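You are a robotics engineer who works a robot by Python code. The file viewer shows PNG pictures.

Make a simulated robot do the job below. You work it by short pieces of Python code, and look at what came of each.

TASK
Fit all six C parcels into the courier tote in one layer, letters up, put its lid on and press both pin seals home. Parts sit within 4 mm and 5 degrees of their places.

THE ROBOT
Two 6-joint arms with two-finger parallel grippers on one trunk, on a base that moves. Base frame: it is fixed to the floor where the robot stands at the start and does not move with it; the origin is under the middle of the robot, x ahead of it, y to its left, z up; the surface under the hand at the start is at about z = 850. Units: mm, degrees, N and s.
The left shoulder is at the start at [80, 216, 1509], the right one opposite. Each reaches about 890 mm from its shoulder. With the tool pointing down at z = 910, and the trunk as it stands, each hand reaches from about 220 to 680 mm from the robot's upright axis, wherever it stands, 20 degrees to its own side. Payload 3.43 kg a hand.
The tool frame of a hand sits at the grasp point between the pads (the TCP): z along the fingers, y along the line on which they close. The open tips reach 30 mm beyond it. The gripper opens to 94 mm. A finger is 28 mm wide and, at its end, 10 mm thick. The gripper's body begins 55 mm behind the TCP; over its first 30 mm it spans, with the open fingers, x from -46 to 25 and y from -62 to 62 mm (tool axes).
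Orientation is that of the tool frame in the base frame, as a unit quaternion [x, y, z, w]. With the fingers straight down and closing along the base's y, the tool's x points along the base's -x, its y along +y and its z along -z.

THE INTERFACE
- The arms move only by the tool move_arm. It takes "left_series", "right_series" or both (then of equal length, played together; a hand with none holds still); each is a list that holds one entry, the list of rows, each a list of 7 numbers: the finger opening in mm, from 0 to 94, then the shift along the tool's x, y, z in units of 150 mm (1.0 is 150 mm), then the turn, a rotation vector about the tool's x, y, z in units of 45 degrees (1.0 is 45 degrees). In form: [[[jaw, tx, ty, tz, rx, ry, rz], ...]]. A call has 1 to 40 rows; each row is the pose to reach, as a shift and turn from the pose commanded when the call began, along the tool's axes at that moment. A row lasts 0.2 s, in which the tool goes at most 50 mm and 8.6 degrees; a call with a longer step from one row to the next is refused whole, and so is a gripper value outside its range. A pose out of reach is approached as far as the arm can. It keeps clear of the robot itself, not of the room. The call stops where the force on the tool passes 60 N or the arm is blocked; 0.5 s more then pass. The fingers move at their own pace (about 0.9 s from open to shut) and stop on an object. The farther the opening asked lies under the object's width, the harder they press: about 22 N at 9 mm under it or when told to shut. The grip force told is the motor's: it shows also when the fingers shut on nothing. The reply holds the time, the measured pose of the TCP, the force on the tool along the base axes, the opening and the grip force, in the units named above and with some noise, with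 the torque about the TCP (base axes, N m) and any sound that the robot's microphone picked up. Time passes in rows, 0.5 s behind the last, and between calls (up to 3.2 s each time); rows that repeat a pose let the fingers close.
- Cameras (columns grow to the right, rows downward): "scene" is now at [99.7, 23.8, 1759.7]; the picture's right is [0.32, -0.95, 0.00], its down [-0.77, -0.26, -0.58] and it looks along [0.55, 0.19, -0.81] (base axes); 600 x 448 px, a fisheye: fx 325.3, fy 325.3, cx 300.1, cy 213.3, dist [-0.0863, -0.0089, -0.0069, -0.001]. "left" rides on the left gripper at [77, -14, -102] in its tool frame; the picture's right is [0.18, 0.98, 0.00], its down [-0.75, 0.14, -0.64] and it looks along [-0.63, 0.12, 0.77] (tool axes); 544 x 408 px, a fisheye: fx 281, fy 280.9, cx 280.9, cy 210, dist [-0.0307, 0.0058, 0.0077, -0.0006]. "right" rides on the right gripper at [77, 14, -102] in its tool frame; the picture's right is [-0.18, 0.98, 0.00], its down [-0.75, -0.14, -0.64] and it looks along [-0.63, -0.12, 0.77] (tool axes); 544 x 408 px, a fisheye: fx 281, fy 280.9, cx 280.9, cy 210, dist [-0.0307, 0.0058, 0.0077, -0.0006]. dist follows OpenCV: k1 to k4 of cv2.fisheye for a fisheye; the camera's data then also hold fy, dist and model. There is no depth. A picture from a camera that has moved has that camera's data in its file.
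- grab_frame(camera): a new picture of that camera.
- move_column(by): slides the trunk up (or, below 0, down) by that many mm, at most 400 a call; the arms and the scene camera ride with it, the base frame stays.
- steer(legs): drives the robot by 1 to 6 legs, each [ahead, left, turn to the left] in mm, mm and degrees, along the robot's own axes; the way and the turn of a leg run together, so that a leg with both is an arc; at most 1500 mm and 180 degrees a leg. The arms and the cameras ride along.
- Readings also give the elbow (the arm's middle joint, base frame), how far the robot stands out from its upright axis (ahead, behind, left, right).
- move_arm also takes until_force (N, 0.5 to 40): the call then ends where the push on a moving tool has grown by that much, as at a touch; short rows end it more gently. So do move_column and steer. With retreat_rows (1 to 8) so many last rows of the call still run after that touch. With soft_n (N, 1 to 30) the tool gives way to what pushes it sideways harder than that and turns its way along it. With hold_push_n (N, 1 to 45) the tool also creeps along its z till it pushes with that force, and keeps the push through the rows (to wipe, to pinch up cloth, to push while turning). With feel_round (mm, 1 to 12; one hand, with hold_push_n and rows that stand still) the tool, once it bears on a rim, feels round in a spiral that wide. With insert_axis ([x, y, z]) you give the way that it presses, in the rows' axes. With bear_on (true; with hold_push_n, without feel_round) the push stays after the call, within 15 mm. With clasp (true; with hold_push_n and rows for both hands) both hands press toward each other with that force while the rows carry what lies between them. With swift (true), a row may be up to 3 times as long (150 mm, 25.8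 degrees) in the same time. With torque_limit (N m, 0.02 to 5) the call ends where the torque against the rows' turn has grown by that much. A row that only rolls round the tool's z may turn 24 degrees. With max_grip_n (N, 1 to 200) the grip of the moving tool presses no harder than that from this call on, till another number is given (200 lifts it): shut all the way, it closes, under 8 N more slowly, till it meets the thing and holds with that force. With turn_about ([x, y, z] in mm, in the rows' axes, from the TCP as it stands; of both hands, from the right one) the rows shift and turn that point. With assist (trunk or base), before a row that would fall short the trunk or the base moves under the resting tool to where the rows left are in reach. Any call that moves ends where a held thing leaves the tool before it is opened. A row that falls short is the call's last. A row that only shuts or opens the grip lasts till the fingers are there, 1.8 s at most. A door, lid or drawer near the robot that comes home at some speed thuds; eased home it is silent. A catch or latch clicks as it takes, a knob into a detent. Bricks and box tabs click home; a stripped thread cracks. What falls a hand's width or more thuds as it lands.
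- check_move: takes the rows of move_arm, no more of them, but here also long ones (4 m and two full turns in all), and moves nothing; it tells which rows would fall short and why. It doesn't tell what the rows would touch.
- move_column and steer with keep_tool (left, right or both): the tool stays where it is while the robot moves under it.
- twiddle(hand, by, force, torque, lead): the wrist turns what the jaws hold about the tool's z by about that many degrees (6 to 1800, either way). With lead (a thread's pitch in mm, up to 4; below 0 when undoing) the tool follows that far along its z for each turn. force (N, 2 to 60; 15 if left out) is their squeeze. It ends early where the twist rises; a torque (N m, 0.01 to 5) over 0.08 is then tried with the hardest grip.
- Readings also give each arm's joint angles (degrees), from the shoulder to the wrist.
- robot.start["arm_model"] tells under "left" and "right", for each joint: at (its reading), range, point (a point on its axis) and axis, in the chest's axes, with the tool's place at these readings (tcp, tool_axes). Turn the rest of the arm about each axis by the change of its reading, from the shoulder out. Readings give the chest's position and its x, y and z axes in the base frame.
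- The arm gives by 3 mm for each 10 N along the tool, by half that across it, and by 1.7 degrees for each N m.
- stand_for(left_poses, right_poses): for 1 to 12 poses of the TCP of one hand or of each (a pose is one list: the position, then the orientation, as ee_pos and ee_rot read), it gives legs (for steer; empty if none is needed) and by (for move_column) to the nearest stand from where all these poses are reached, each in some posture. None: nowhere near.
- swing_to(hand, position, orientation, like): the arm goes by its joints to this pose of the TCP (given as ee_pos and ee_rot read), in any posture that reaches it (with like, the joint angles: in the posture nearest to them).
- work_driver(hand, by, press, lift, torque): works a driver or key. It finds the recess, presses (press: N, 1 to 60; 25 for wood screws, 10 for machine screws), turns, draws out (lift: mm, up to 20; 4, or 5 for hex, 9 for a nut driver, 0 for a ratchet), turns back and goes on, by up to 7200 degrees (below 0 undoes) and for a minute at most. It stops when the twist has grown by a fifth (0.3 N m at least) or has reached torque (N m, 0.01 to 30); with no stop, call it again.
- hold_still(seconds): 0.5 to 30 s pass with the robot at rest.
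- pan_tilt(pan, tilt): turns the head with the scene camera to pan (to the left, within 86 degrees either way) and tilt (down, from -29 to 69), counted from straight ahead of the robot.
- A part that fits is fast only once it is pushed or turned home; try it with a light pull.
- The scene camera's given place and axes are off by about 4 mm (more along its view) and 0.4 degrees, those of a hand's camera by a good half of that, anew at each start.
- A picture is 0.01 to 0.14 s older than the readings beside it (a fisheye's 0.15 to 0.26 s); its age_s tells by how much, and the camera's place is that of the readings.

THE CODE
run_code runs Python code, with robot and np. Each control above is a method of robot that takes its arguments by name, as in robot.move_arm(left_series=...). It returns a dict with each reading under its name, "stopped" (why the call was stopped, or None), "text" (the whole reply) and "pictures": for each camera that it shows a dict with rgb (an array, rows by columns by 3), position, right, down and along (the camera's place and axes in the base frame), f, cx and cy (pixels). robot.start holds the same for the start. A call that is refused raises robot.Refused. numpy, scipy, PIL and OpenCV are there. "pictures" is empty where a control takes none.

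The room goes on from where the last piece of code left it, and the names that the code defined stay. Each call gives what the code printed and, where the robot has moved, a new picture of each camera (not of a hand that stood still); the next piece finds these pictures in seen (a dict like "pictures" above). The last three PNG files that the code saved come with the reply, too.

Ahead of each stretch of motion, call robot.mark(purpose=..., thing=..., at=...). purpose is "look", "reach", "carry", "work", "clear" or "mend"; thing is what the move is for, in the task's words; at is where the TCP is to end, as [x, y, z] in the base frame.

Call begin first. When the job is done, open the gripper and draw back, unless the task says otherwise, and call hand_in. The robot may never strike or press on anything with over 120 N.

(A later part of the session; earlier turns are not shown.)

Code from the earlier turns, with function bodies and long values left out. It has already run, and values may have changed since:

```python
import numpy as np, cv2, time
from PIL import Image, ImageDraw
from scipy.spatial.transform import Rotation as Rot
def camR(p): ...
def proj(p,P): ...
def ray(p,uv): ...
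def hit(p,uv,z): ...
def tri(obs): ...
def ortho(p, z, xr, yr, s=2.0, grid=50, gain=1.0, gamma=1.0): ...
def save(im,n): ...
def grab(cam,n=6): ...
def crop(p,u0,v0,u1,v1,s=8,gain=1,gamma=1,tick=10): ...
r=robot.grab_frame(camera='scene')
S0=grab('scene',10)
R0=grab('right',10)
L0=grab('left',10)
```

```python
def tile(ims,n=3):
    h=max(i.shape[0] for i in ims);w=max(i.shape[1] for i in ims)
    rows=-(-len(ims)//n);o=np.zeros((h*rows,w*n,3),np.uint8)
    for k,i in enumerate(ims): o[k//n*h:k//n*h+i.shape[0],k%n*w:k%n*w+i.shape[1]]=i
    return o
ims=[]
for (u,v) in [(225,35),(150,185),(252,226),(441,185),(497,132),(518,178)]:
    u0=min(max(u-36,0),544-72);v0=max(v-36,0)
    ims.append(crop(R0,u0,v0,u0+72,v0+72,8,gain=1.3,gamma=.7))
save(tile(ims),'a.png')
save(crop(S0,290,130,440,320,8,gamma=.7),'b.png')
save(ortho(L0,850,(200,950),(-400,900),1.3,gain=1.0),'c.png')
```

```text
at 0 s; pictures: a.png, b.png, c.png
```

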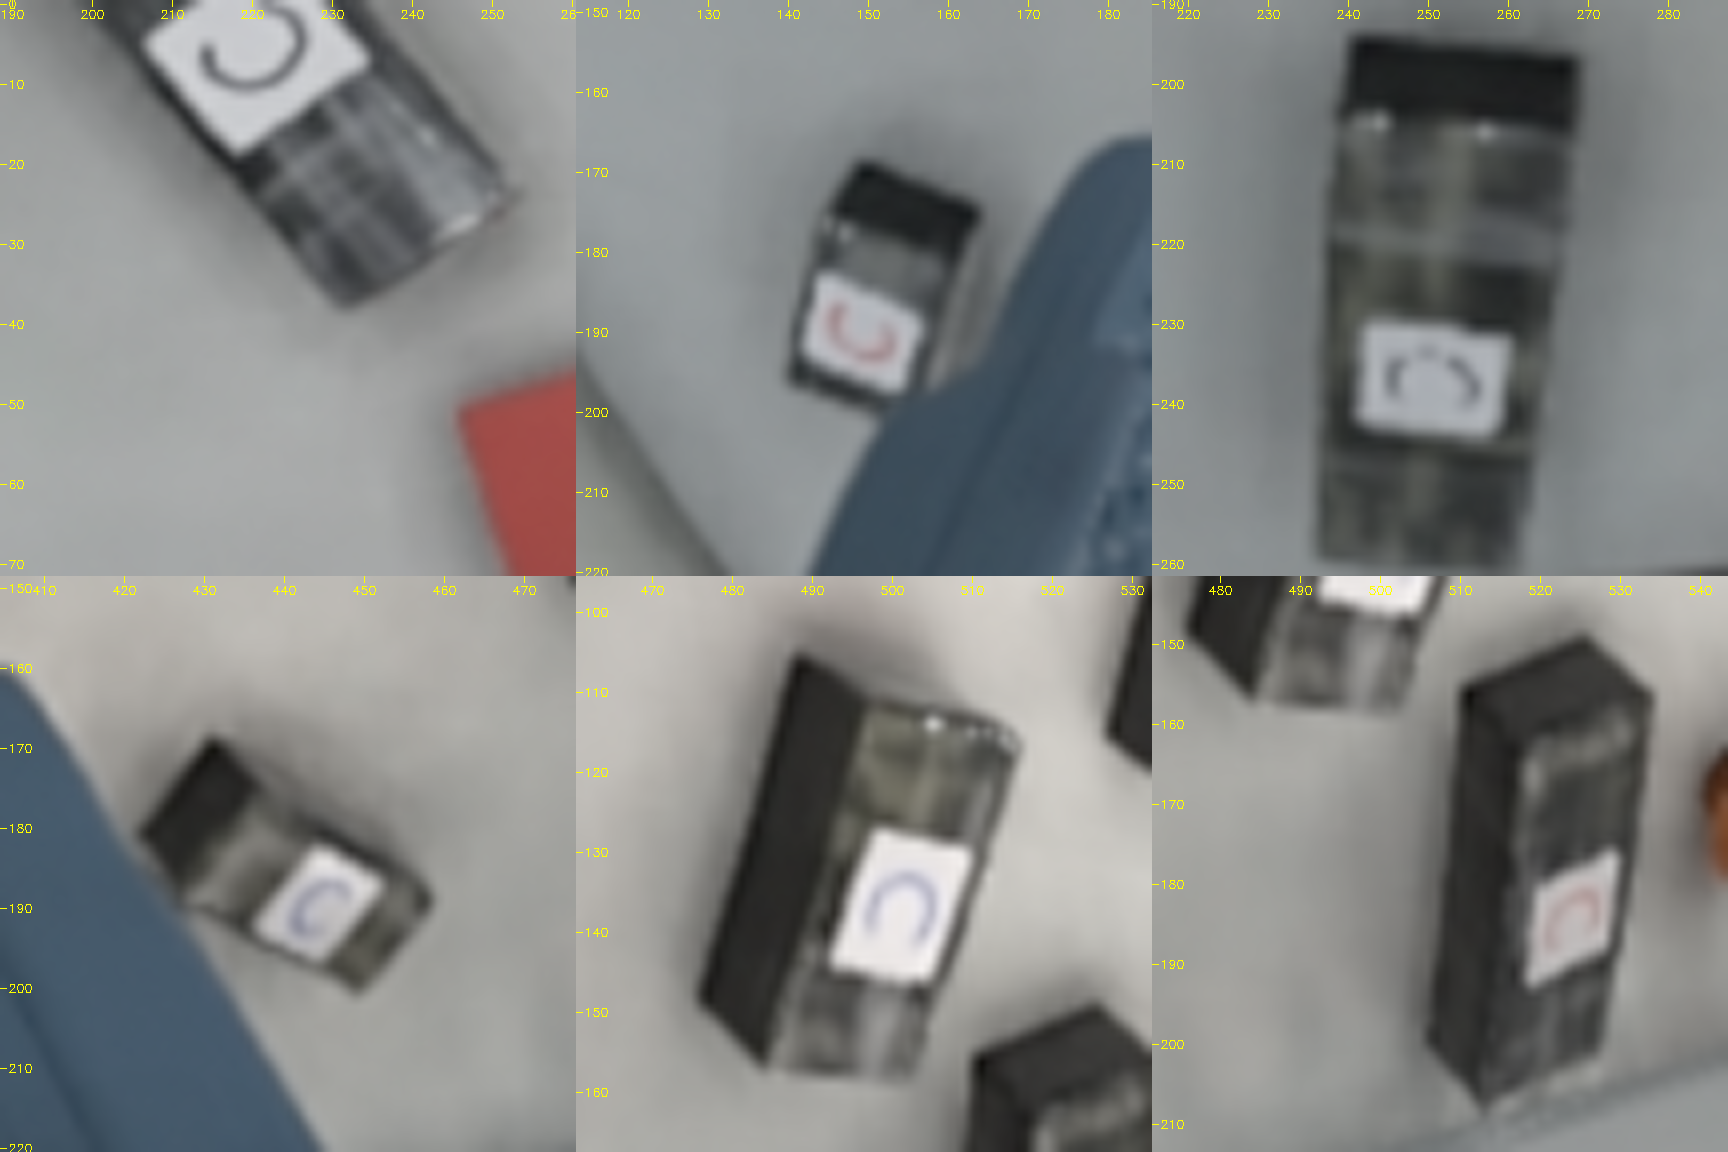

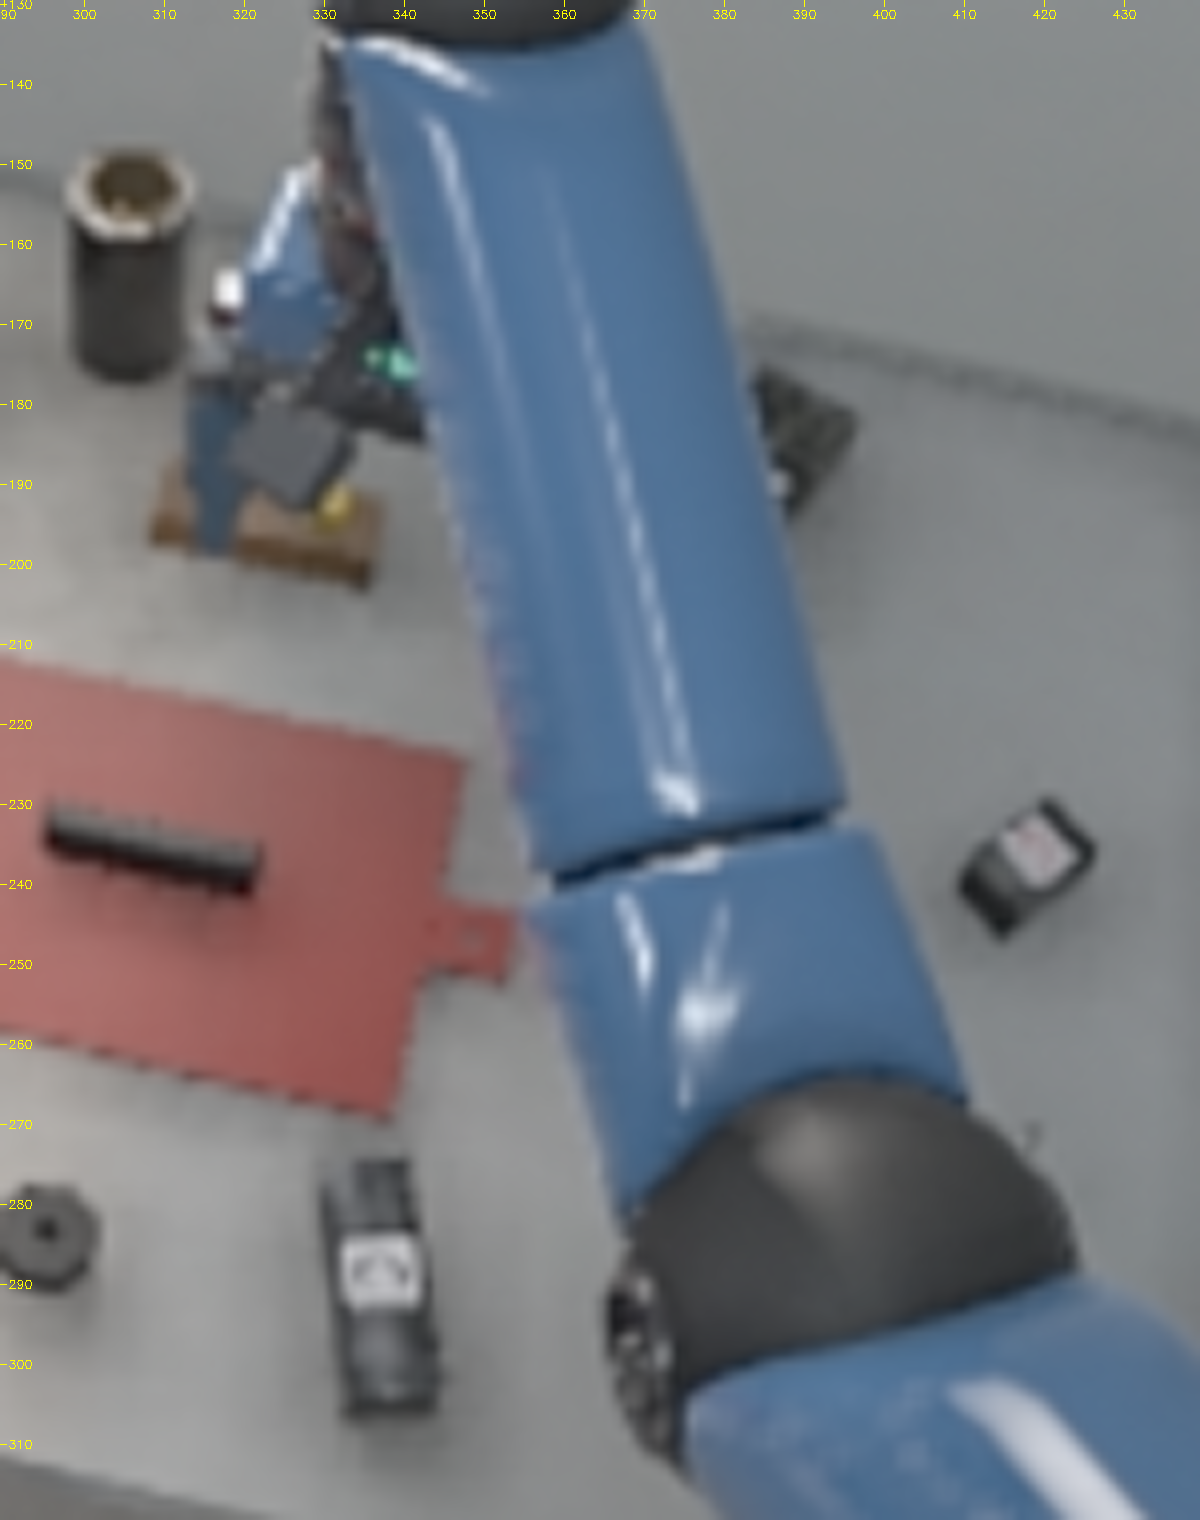

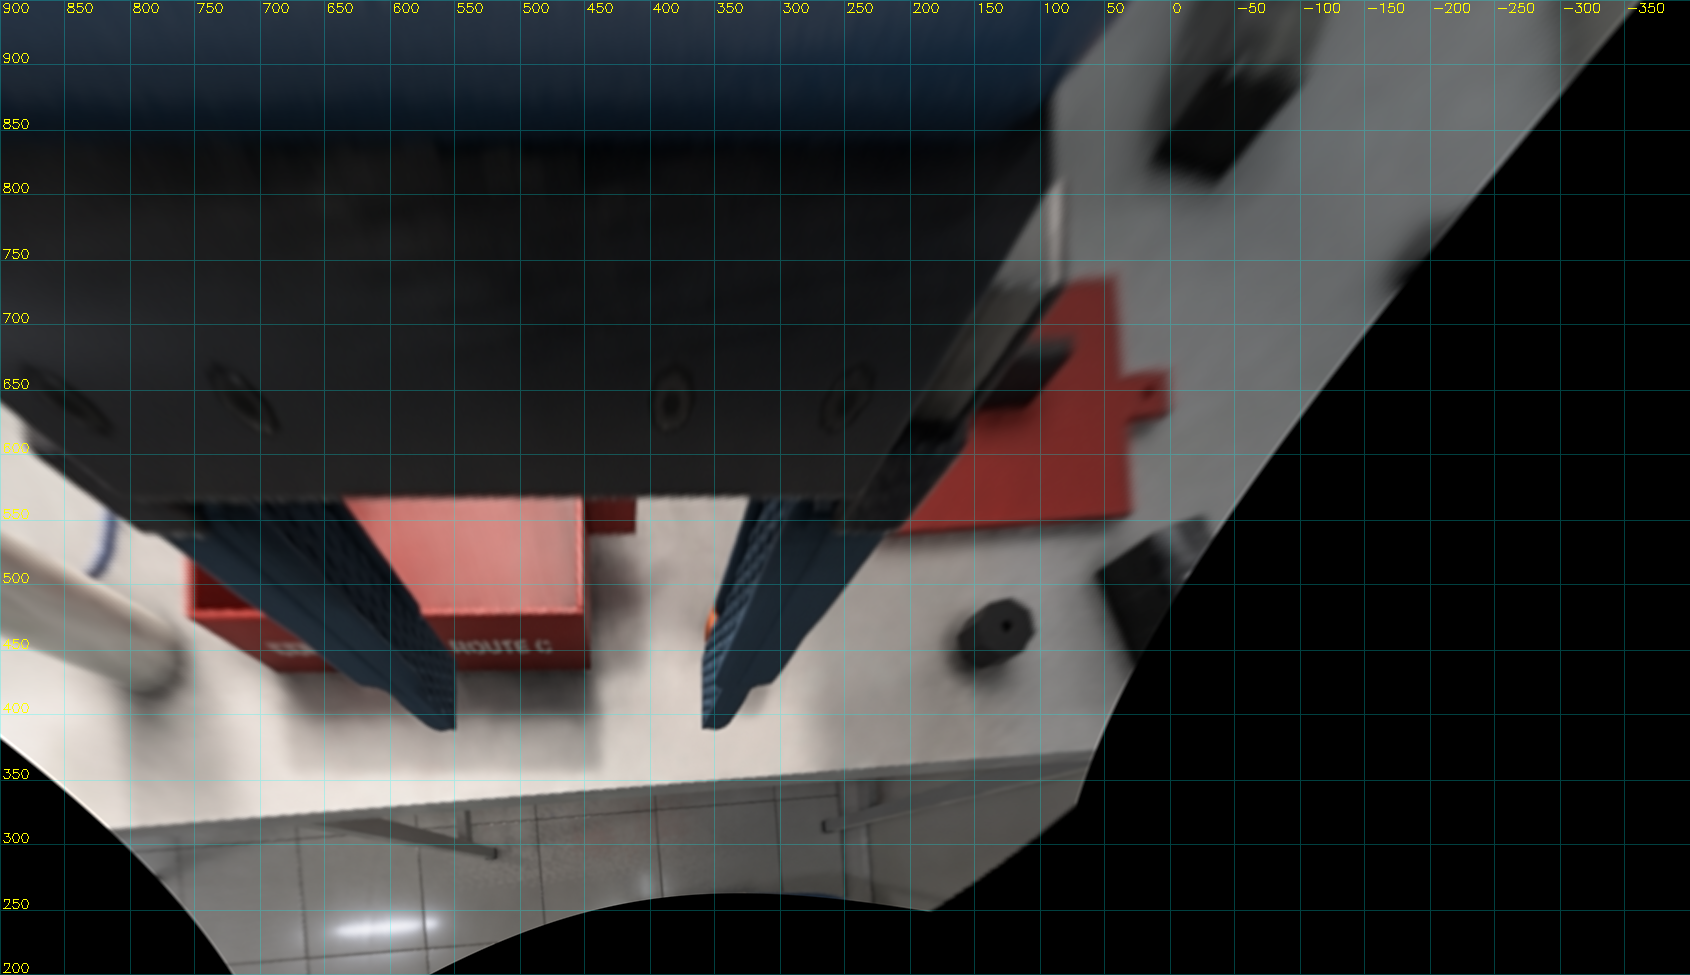

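```python
print('feet L',hit(L0,[[113,53],[383,66]],20))
print('foot S',hit(S0,[[371,364]],20))
for z in (150,250,350): print('blue',z,hit(L0,[[105,1],[130,2],[165,0]],z))
print('led',[hit(S0,[[237,365],[251,365]],z) for z in (200,300)])
print('edge',hit(L0,[[0,108],[200,90],[400,116],[540,157]],850))
save(crop(R0,470,0,544,130,10,gain=1.3,gamma=.7),'a.png')
save(crop(R0,230,10,440,160,8,gain=1.3,gamma=.7),'b.png')
save(crop(L0,220,160,480,280,7,gain=1.0,gamma=.7),'c.png')
```

```text
feet L [[ 456.69591758 -248.61630668   20.        ]
 [ 362.59538373  846.730019     20.        ]]
foot S [[ 448.86904114 -262.27664909   20.        ]]
blue 150 [[ 229.35955071 -212.03496544  150.        ]
 [ 242.94292637 -104.109648    150.        ]
 [ 242.1077916    30.86583918  150.        ]]
blue 250 [[ 233.7056871  -145.37864023  250.        ]
 [ 245.86103756  -48.79955044  250.        ]
 [ 245.11370081   71.98591496  250.        ]]
blue 350 [[238.05182348 -78.72231501 350.        ]
 [248.77914875   6.51054712 350.        ]
 [248.11961002 113.10599074 350.        ]]
led [array([[201.79544596, 380.35529615, 200.        ],
       [228.80858285, 316.7645297 , 200.        ]]), array([[195.24960728, 357.49479117, 300.        ],
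       [220.53079976, 297.98113997, 300.        ]])]
edge [[371.92755237  58.3857888  850.        ]
 [348.72835122 360.62821395 850.        ]
 [335.34650466 554.93370298 850.        ]
 [312.10928899 805.26698999 850.        ]]
at 0 s; pictures: a.png, b.png, c.png
```

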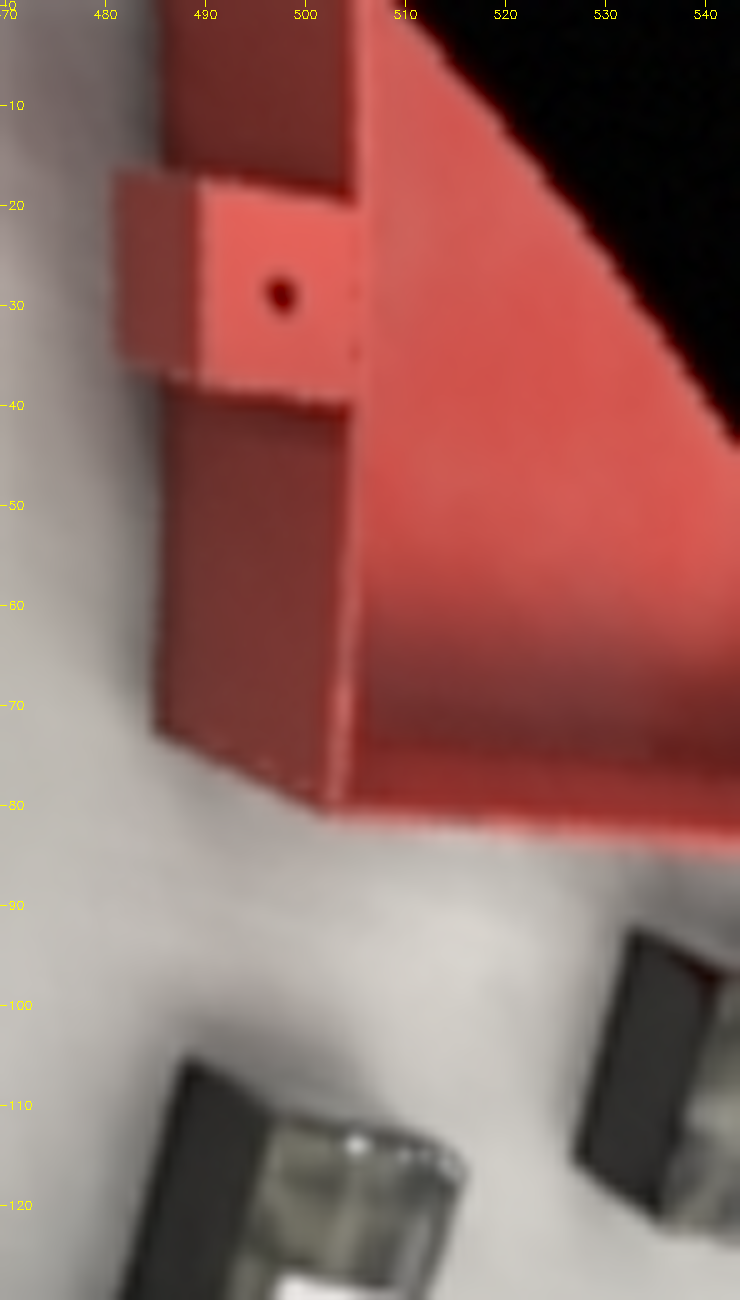

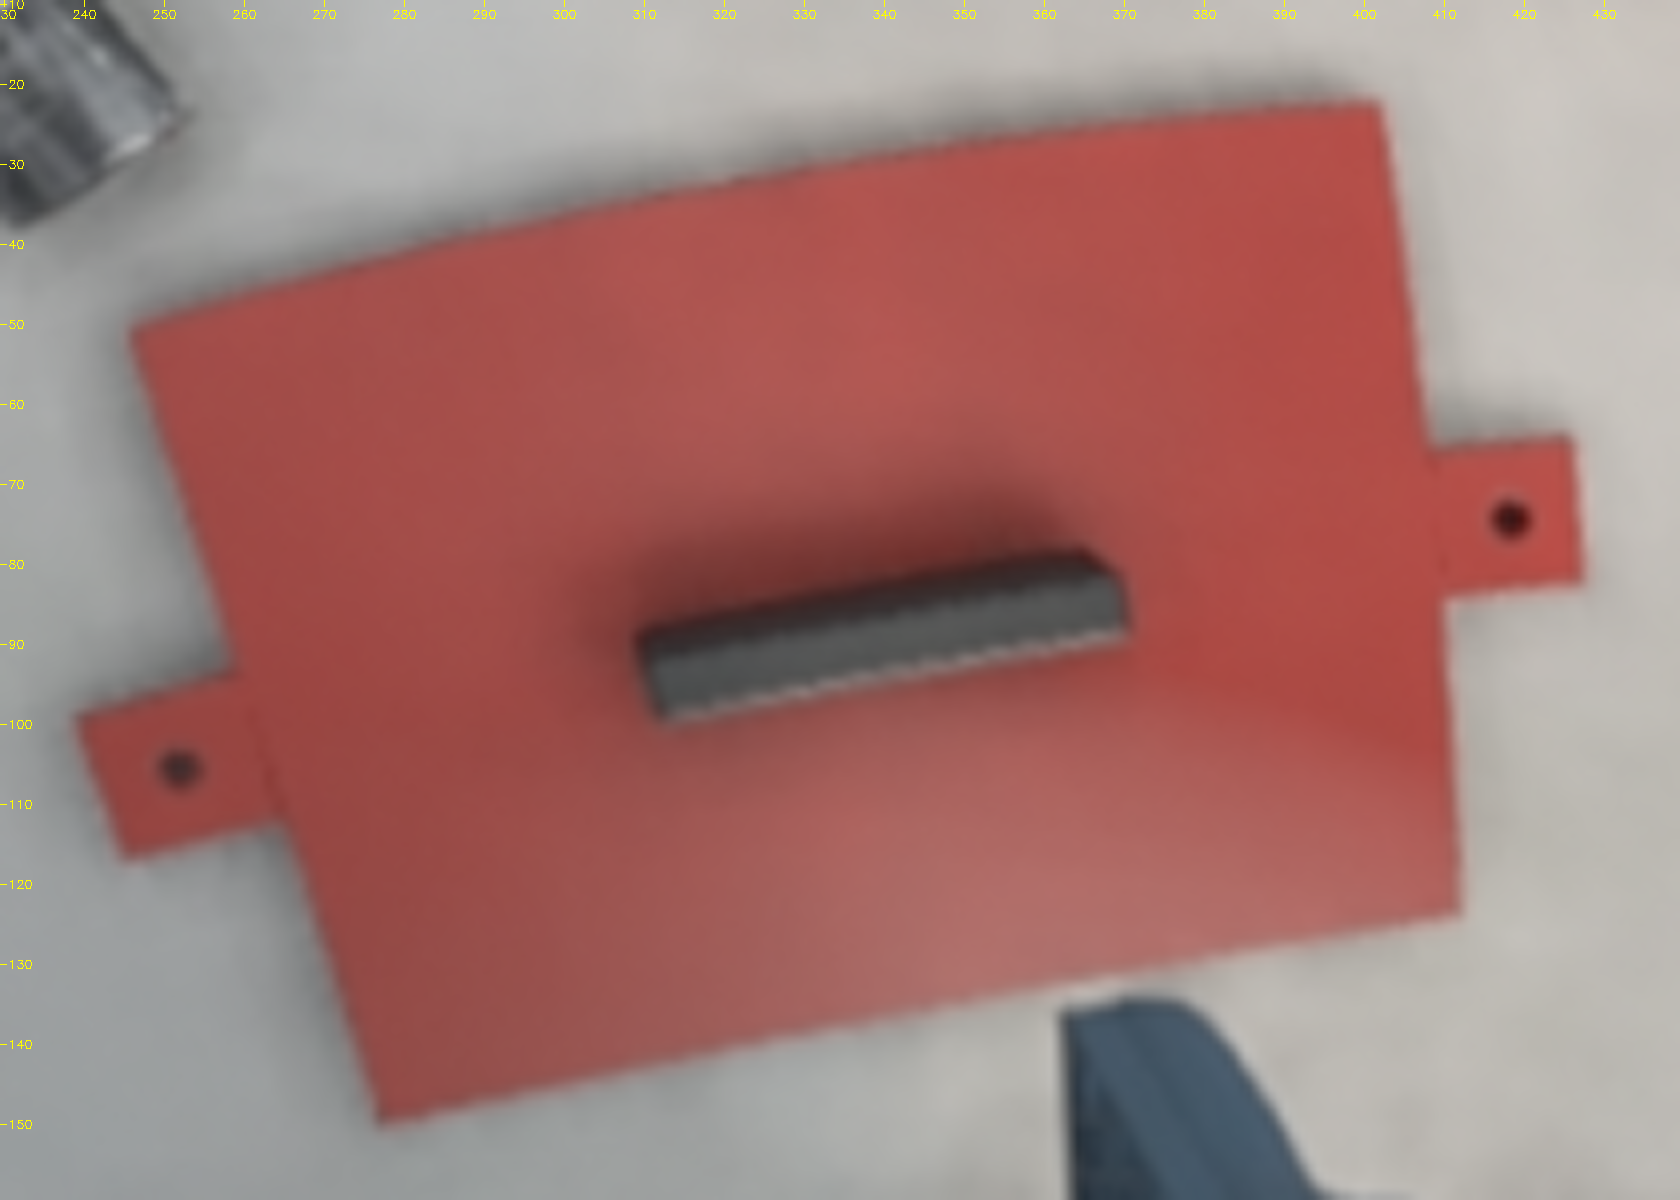

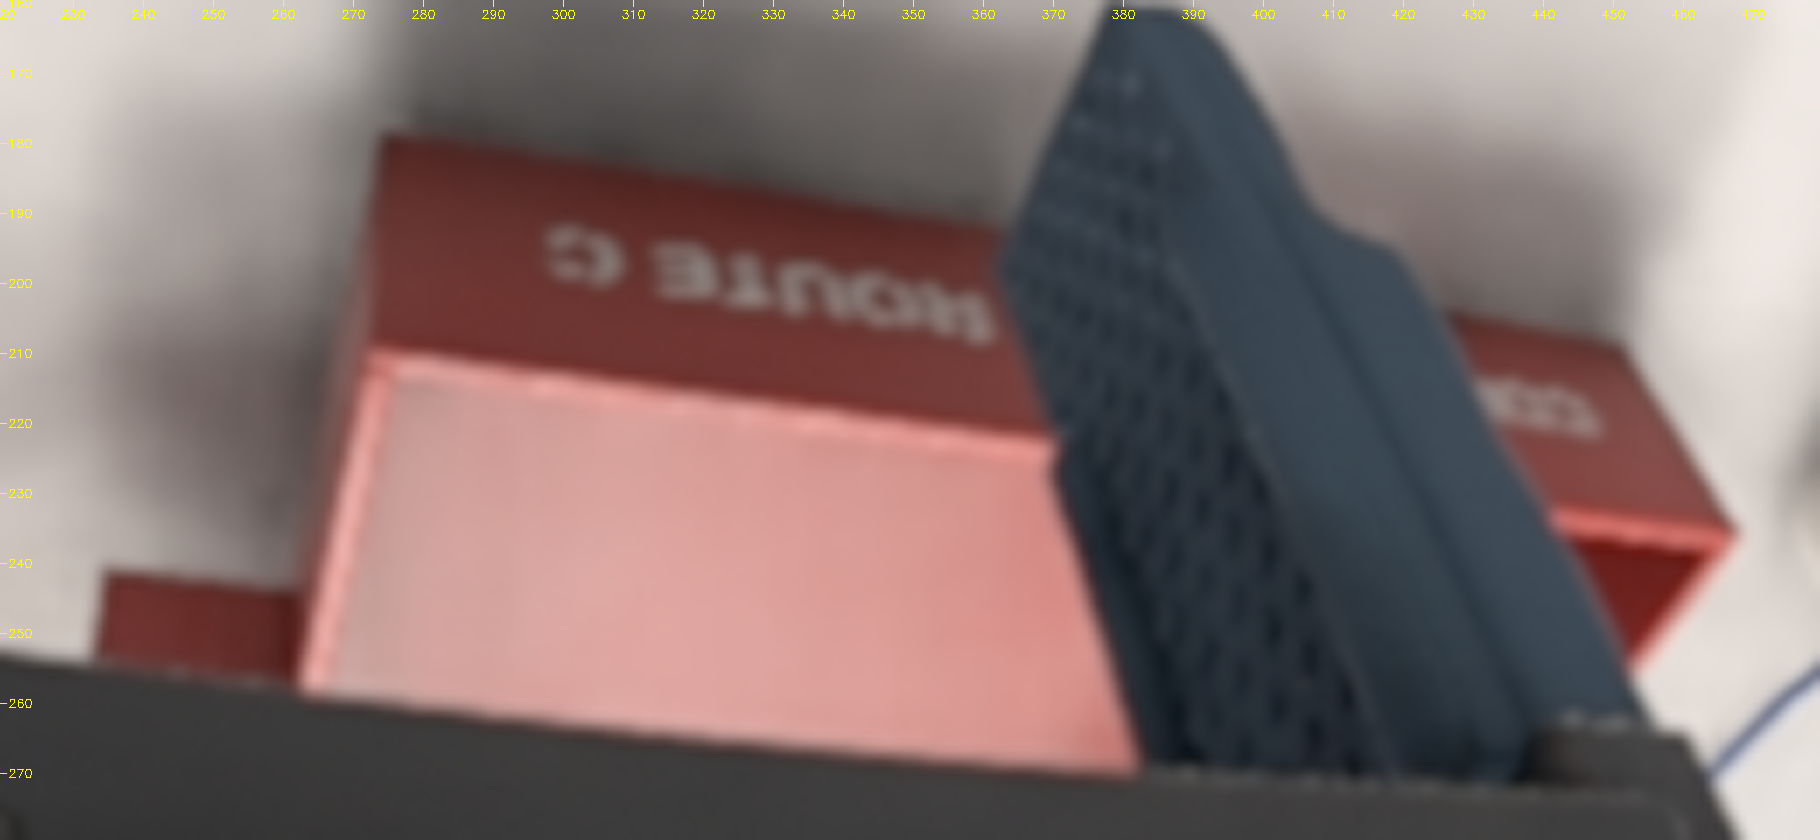

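```python
from scipy.optimize import least_squares
CAL={'scene':np.zeros(6),'left':np.zeros(6),'right':np.zeros(6)}
def corr(p,cam,c=None):
    c=CAL[cam] if c is None else c
    R=camR(p); q=dict(p); q['position']=p['position']+c[:3]@R
    R2=Rot.from_rotvec(np.radians(c[3:])).as_matrix().T@R
    q['right'],q['down'],q['along']=R2
    return q
def bpt(b,s,zt):
    # b = x,y,yaw,L,W,H ; s=(sx,sy,sz) in [-1,1],[-1,1],[0,1]
    s=np.asarray(s,float);a=np.radians(b[2]);c,n=np.cos(a),np.sin(a)
    lx=s[...,0]*b[3]/2;ly=s[...,1]*b[4]/2
    return np.stack([b[0]+c*lx-n*ly,b[1]+n*lx+c*ly,zt+s[...,2]*b[5]],-1)
V={'S0':(S0,'scene'),'R0':(R0,'right'),'L0':(L0,'left')}
def cu(u0,v0,s): return lambda X,Y:(u0+X/s-.5,v0+Y/s-.5)
sc=cu(160,130,10);sb=cu(290,130,8);ra=cu(470,0,10);rb=cu(230,10,8);lc=cu(220,160,7)
t1=cu(189,0,8);t2=cu(114-72,149,8);t3=cu(216-144,190,8);t4=cu(405,149-72,8);t5=cu(461-72,96-72,8);t6=cu(472-144,142-72,8)
# box local x is the first dimension. tote and lid: local x = base x (short side)
B={'tote':[520,565,0,172,236,58],'lid':[622,165,4,172,236,10],
'P1':[470,35,20,105,35,35],'P2':[735,-185,-40,60,30,30],'P3':[880,-30,-15,135,50,40],'P4':[835,360,50,80,33,30],'P5':[720,480,-10,95,55,45],'P6':[845,600,20,135,50,40],'P7':[660,630,85,95,55,45]}
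OBS=[('lid','R0',(-1,-1,1),rb(129,326)),('lid','R0',(-1,1,1),rb(1382,99)),('lid','R0',(1,1,1),rb(1462,914)),('lid','R0',(1,-1,1),rb(378,1131)),
('lid','S0',(1,1,1),sc(1218,803)),('lid','S0',(-1,1,1),sc(1063,1230)),('lid','S0',(1,-1,1),sb(466,760)),('lid','S0',(-1,-1,1),sb(389,1119)),
('lid','L0',(-1,-1,1),(24.5,207.8)),
('tote','R0',(1,-1,0),ra(153,734)),('tote','R0',(1,-1,1),ra(322,816)),
('tote','L0',(-1,-1,0),lc(382,134)),('tote','L0',(-1,-1,1),lc(368,348)),('tote','L0',(-1,1,0),lc(1624,345)),('tote','L0',(-1,1,1),lc(1740,530)),
('tote','S0',(1,1,1),sc(137,651)),('tote','S0',(1,-1,1),sc(686,818)),('tote','S0',(1,-1,0),sc(709,900)),('tote','S0',(-1,-1,1),sc(457,1243)),('tote','S0',(-1,-1,0),sc(494,1313)),
('P1','R0',(1,-1,1),t1(343,313)),('P1','R0',(1,1,1),t1(523,197)),('P1','S0',(-1,1,0),sb(342,1420)),('P1','S0',(-1,-1,0),sb(437,1413)),('P1','S0',(1,1,1),sb(318,1160)),('P1','S0',(1,-1,1),sb(410,1157)),
('P2','R0',(-1,-1,0),t2(860,158)),('P2','R0',(-1,1,0),t2(982,208)),('P2','R0',(1,-1,1),t2(784,382)),('P2','R0',(-1,-1,1),t2(822,212)),('P2','R0',(-1,1,1),t2(948,262)),
('P2','S0',(1,1,1),sb(1048,796)),('P2','S0',(1,-1,1),sb(1099,853)),('P2','S0',(-1,-1,0),sb(1002,941)),('P2','S0',(-1,1,0),sb(955,888)),
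('P3','R0',(-1,-1,0),t3(1349,35)),('P3','R0',(-1,1,0),t3(1583,56)),('P3','R0',(-1,-1,1),t3(1337,113)),('P3','R0',(-1,1,1),t3(1579,134)),('P3','R0',(1,-1,1),t3(1315,562)),('P3','R0',(1,1,1),t3(1522,572)),('P3','S0',(1,-1,1),sb(860,414)),
('P4','R0',(-1,1,0),t4(213,734)),('P4','R0',(-1,-1,0),t4(137,835)),('P4','R0',(1,1,1),t4(437,897)),('P4','R0',(1,-1,1),t4(359,996)),('P4','R0',(-1,-1,1),t4(186,910)),('P4','R0',(-1,1,1),t4(268,803)),
('P4','S0',(1,-1,1),sc(1143,364)),('P4','S0',(1,1,1),sc(1063,405)),('P4','S0',(-1,1,0),sc(1187,567)),('P4','S0',(-1,-1,0),sc(1257,522)),
('P5','R0',(-1,-1,0),t5(796,651)),('P5','R0',(1,-1,0),t5(696,1000)),('P5','R0',(1,-1,1),t5(766,1072)),('P5','R0',(1,1,1),t5(912,1085)),('P5','R0',(-1,1,1),t5(1027,732)),('P5','R0',(-1,-1,1),t5(866,700)),
('P5','S0',(-1,-1,0),sc(748,746)),('P5','S0',(1,-1,0),sc(894,565)),('P5','S0',(1,-1,1),sc(876,497)),('P5','S0',(-1,1,1),sc(617,635)),('P5','S0',(1,1,1),sc(760,462)),
('P6','R0',(-1,-1,0),t6(1462,686)),('P6','R0',(-1,1,0),t6(1585,633)),('P6','R0',(-1,1,1),t6(1655,695)),('P6','R0',(1,-1,0),t6(1425,1043)),('P6','R0',(1,-1,1),t6(1482,1108)),('P6','R0',(1,1,1),t6(1602,1052)),
('P6','S0',(-1,1,0),sc(537,450)),('P6','S0',(-1,-1,0),sc(668,455)),('P6','S0',(1,1,1),sc(610,140)),('P6','S0',(1,-1,1),sc(722,145)),
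('P7','R0',(-1,1,0),ra(633,925)),('P7','R0',(-1,-1,0),ra(571,1160)),('P7','R0',(-1,-1,1),ra(660,1222)),('P7','S0',(1,-1,1),sc(290,495)),('P7','S0',(1,1,1),sc(212,598)),('P7','S0',(-1,-1,1),sc(470,555)),('P7','S0',(-1,-1,0),sc(494,620))]
names=list(B)
def unpack(x):
    cal={c:x[6*i:6*i+6] for i,c in enumerate(['scene','left','right'])};zt=x[18]
    return cal,zt,{n:x[19+6*i:25+6*i] for i,n in enumerate(names)}
def res(x):
    cal,zt,b=unpack(x);vs={k:corr(p,c,cal[c]) for k,(p,c) in V.items()}
    r=[(proj(vs[v],bpt(b[n],s,zt))-uv)/0.5 for n,v,s,uv in OBS]
    return np.concatenate(r+[cal['scene']/[3,3,5,.3,.3,.3],cal['left']/[1.5,1.5,2.5,.2,.2,.2],cal['right']/[1.5,1.5,2.5,.2,.2,.2],[(zt-850)/4]])
x0=np.concatenate([np.zeros(18),[850]]+[B[n] for n in names])
o=least_squares(res,x0,loss='soft_l1');cal,ZT,B=unpack(o.x)
np.set_printoptions(precision=2,suppress=True,linewidth=160)
print(cal,ZT)
for n in names: print(n,B[n])
rr=res(o.x)[:2*len(OBS)].reshape(-1,2)*.5
print([(ob[:3],np.round(r,1)) for ob,r in zip(OBS,rr) if np.abs(r).max()>.9])
CAL=dict(cal)
```

```text
{'scene': array([ 2.75,  0.23, -6.39, -0.1 ,  0.12, -0.17]), 'left': array([-0.6 , -0.36,  3.53,  0.03, -0.23,  0.05]), 'right': array([ 1.37, -0.14, -1.62,  0.02,  0.27,  0.1 ])} 851.9603766381874
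tote [520.3  562.61   0.68 174.17 235.88  49.84]
lid [623.28 168.27   4.32 174.4  236.2    3.5 ]
P1 [471.02  29.77  23.05  96.46  36.18  24.05]
P2 [ 735.18 -189.87  -38.33   54.01   33.02   23.31]
P3 [880.15 -26.74 -17.95 156.64  54.97  29.1 ]
P4 [832.44 363.3   58.2   68.64  33.62  30.8 ]
P5 [722.72 481.27  -8.11  96.35  54.47  32.95]
P6 [848.67 600.89  15.34 136.65  52.39  33.77]
P7 [671.95 631.65  84.46  89.95  53.86  29.97]
[(('P5', 'R0', (-1, -1, 1)), array([1.1, 0.4])), (('P6', 'S0', (1, 1, 1)), array([-0.9,  1.1])), (('P7', 'S0', (-1, -1, 1)), array([0.3, 1.1]))]
at 0 s; pictures: none, as the robot has not moved
```

```python
from scipy.ndimage import map_coordinates
EDG=[]
for a in (-1,1):
    for z in (0,1):
        EDG.append(((-1,a,z),(1,a,z),[(0,a,0),(0,0,1 if z else -1)]))
        EDG.append(((a,-1,z),(a,1,z),[(a,0,0),(0,0,1 if z else -1)]))
    for b_ in (-1,1): EDG.append(((a,b_,0),(a,b_,1),[(a,0,0),(0,b_,0)]))
def edges_vis(b,zt,p):
    out=[];Rz=Rot.from_euler('z',b[2],degrees=True).as_matrix()
    for s0,s1,ns in EDG:
        m=bpt(b,(np.array(s0)+s1)/2,zt);d=p['position']-m;d/=np.linalg.norm(d)
        vis=[(Rz@np.array(n))@d>0 for n in ns]
        if any(vis): out.append((np.array(s0,float),np.array(s1,float),not all(vis)))
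    return out
def overlay(p,boxes,zt,cen=None,half=None,s=8,gain=1.2,gamma=.7,pts=None,allE=False):
    if cen is None:
        uv=proj(p,bpt(boxes[0],[(a,b,c) for a in(-1,1) for b in(-1,1) for c in(0,1)],zt));cen=(uv.max(0)+uv.min(0))/2
    H,W=p['rgb'].shape[:2]
    u0=int(min(max(cen[0]-half,0),W-2*half));v0=int(min(max(cen[1]-half,0),H-2*half))
    im=crop(p,u0,v0,u0+2*half,v0+2*half,s,gain,gamma)
    for b in boxes:
        for s0,s1,sil in edges_vis(b,zt,p):
            uv=proj(p,bpt(b,s0+(s1-s0)*np.linspace(0,1,12)[:,None],zt))
            cv2.polylines(im,[np.int32(((uv-[u0,v0]+.5)*s-.5)*16)],False,(0,255,0),1,cv2.LINE_AA,4)
    if pts is not None:
        for q in pts: cv2.circle(im,tuple(np.int32((q-[u0,v0]+.5)*s)),2,(255,0,255),-1)
    return im
Rc=corr(R0,'right');Sc=corr(S0,'scene');Lc=corr(L0,'left')
save(tile([overlay(Rc,[B[n]],ZT,half=40,s=7) for n in ['P1','P2','P3','P4','P5','P6']]),'a.png')
save(tile([overlay(Sc,[B[n]],ZT,half=22,s=12) for n in ['P1','P2','P7','P4','P5','P6']]),'b.png')
for z in (895,900,905): print(z,hit(Sc,[sc(152,668),sc(237,697),sc(181,787),sc(90,752)],z))
print(hit(Sc,[sc(200,838)],855))
print('inner', hit(Lc,[lc(395,378),lc(1708,552)],ZT+B['tote'][5]), bpt(B['tote'],[(-1,-1,1),(-1,1,1),(1,1,1),(1,-1,1)],ZT))
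save(overlay(Sc,[B['tote']],ZT,half=45,s=14),'c.png')
```

```text
895 [[604.35 673.62 895.  ]
 [603.51 633.09 895.  ]
 [561.49 632.53 895.  ]
 [563.12 676.4  895.  ]]
900 [[601.43 669.86 900.  ]
 [600.6  629.56 900.  ]
 [558.82 629.   900.  ]
 [560.44 672.63 900.  ]]
905 [[598.52 666.1  905.  ]
 [597.69 626.04 905.  ]
 [556.15 625.48 905.  ]
 [557.76 668.85 905.  ]]
[[565.33 640.74 855.  ]]
inner [[439.28 447.64 901.8 ]
 [437.57 676.1  901.8 ]] [[434.63 443.64 901.8 ]
 [431.82 679.5  901.8 ]
 [605.98 681.58 901.8 ]
 [608.79 445.71 901.8 ]]
at 0 s; pictures: a.png, b.png, c.png
```

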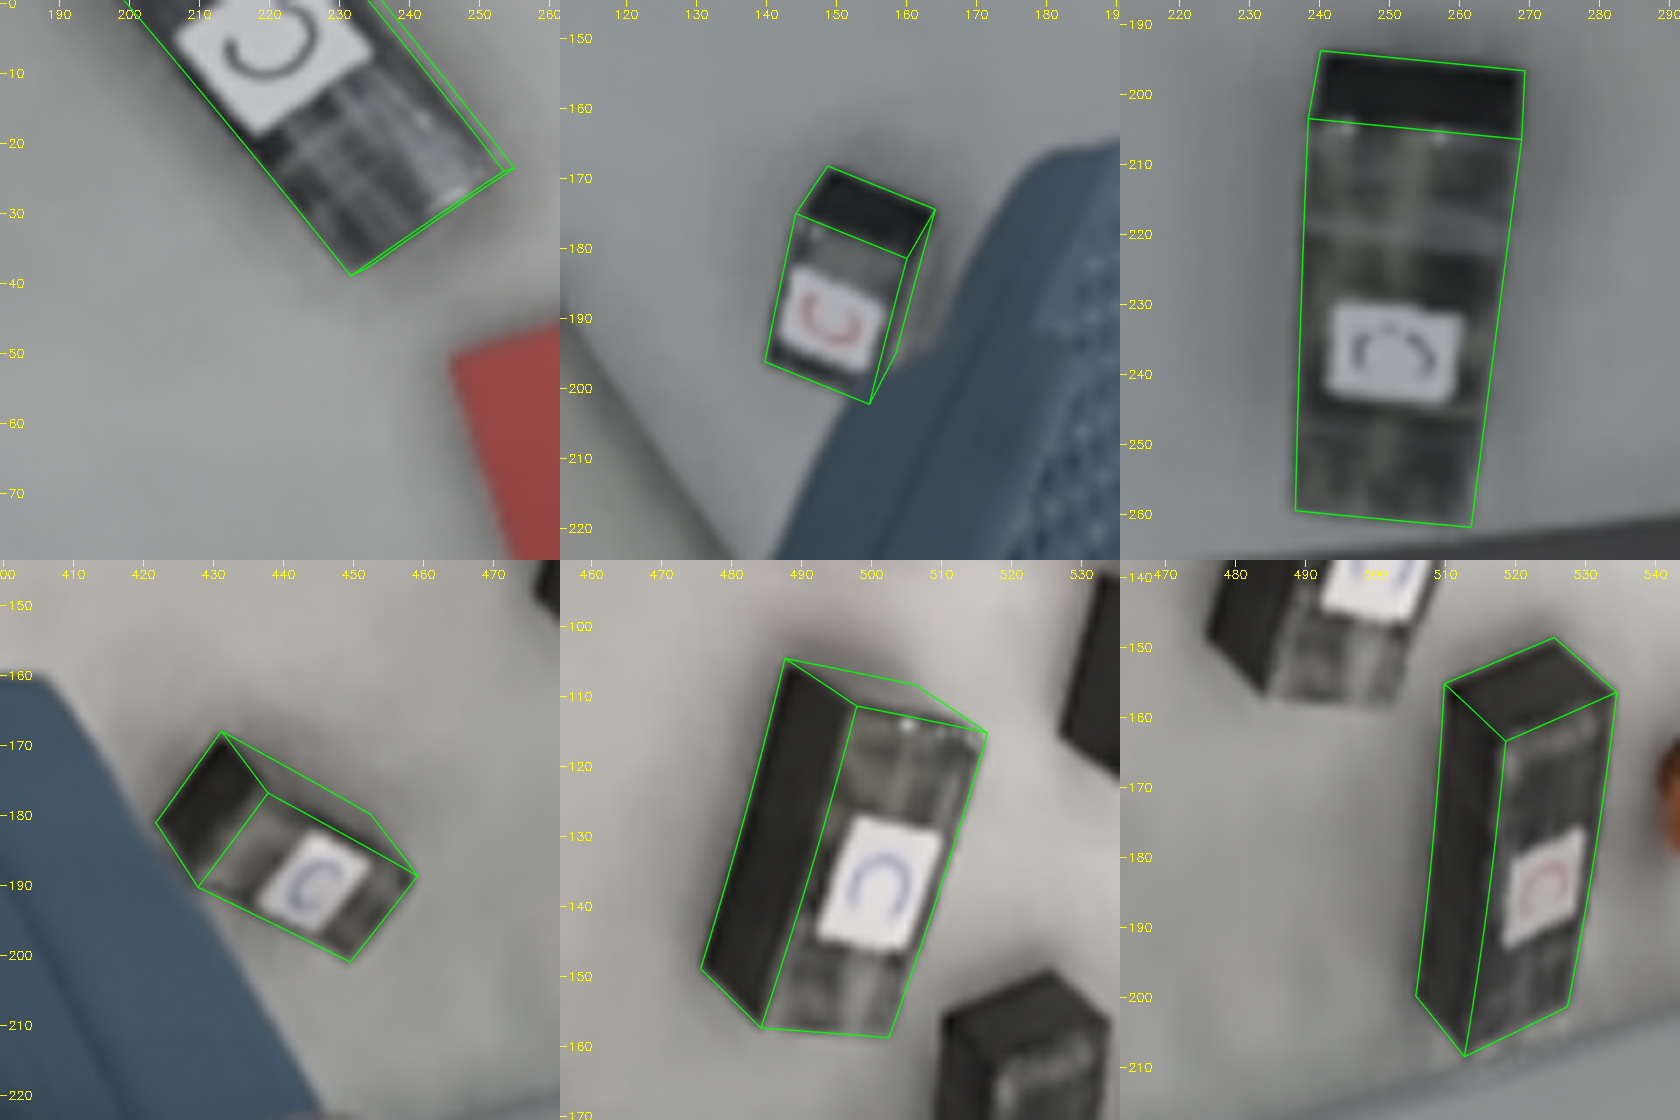

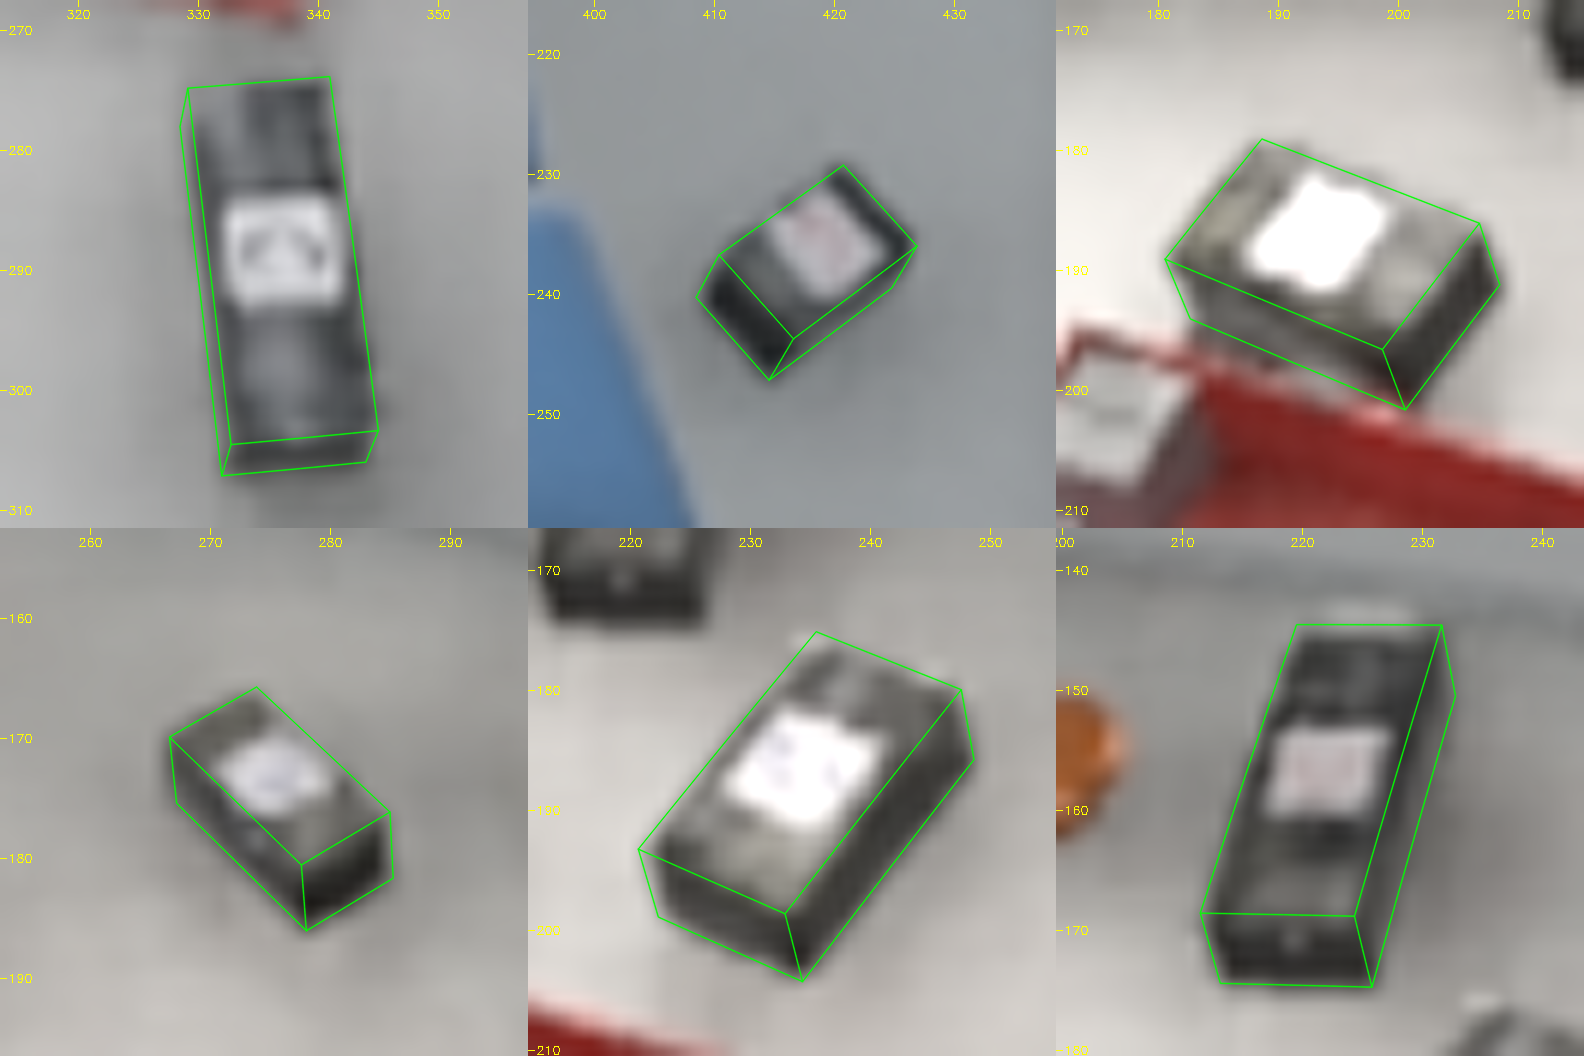

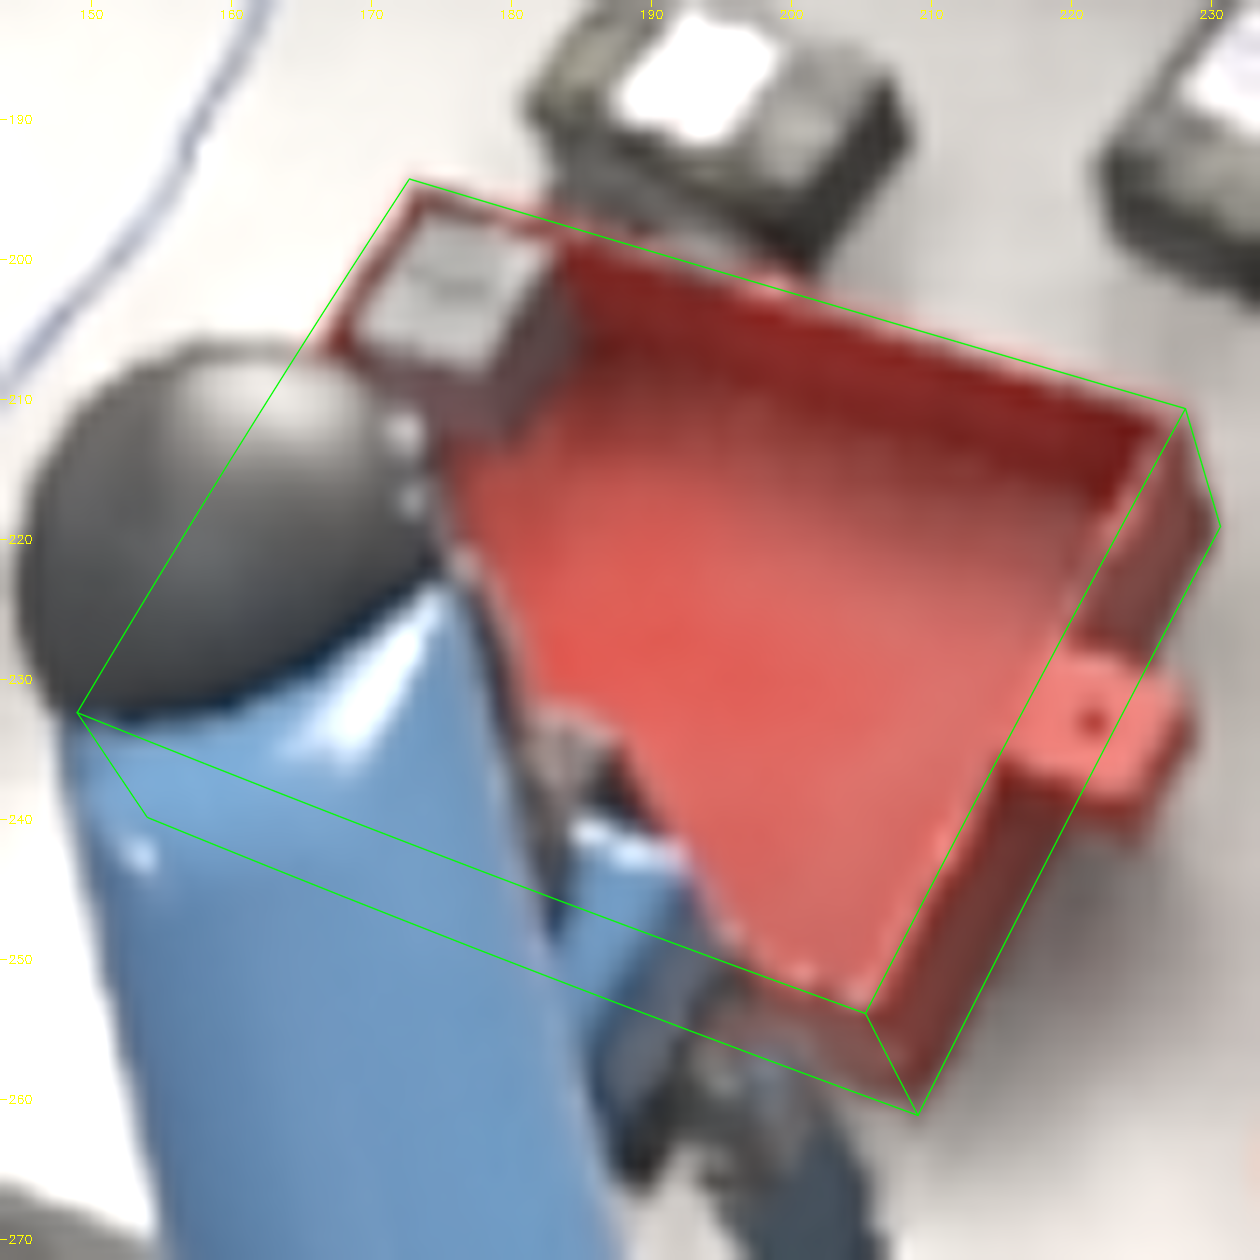

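```python
pieces={'P3':(8,3),'P6':(7,3),'P5':(5,3),'P1':(5,2),'P4':(4,2),'P2':(3,2)}
# grid[i][j]: i=0 far row ... 7 near ; j=0 left ... 10 right
sols=[]
def solve(g,rem,pl):
    e=np.argwhere(g=='.')
    if len(e)==0: sols.append((g.copy(),dict(pl)));return
    i,j=e[0]
    for n in rem:
        for a,b in {pieces[n],pieces[n][::-1]}:
            if i+a<=8 and j+b<=11 and (g[i:i+a,j:j+b]=='.').all():
                g[i:i+a,j:j+b]=n[1];pl[n]=(i,j,a,b);solve(g,[m for m in rem if m!=n],pl);g[i:i+a,j:j+b]='.';del pl[n]
g=np.full((8,11),'.');g[:2,:2]='#'
solve(g,list(pieces),{})
print(len(sols))
for i in range(8): print('   '.join(''.join(s[0][i]) for s in sols))
def toolview(p,pos,q,x,yr=(-90,90),zr=(-70,40),s=8,gain=2):
    Rm=Rot.from_quat(q).as_matrix()
    ys=yr[0]+(np.arange((yr[1]-yr[0])*s)+.5)/s;zs=zr[0]+(np.arange((zr[1]-zr[0])*s)+.5)/s
    P=np.stack([np.full((len(zs),len(ys)),x),np.repeat(ys[None],len(zs),0),np.repeat(zs[:,None],len(ys),1)],-1)@Rm.T+pos
    uv=proj(p,P).astype(np.float32)
    im=np.ascontiguousarray((255*np.clip(cv2.remap(p['rgb'].astype(np.float32),uv[...,0],uv[...,1],cv2.INTER_CUBIC)*gain/255,0,1)**.7).astype(np.uint8));ov=im.copy()
    for y in range(yr[0],yr[1],10): c=(y-yr[0])*s;cv2.line(ov,(c,0),(c,im.shape[0]),(255,255,0),1);cv2.putText(im,str(y),(c+2,12),0,.45,(255,0,0),1)
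    for z in range(zr[0],zr[1],10): c=(z-zr[0])*s;cv2.line(ov,(0,c),(im.shape[1],c),(255,255,0),1);cv2.putText(im,str(z),(2,c+12),0,.45,(255,0,0),1)
    return cv2.addWeighted(im,.7,ov,.3,0)
st=robot.start
save(toolview(R0,np.array(st['right_ee_pos']),st['right_ee_rot'],14,gain=1.6),'a.png')
save(toolview(L0,np.array(st['left_ee_pos']),st['left_ee_rot'],14,gain=1.3),'b.png')
save(tile([crop(R0,110,120,250,290,6,1.6,.7),crop(R0,340,120,480,290,6,1.6,.7)],2),'c.png')
```

```text
1
##116666666
##116666666
22116666666
22114444555
22114444555
33333333555
33333333555
33333333555
at 0 s; pictures: a.png, b.png, c.png
```

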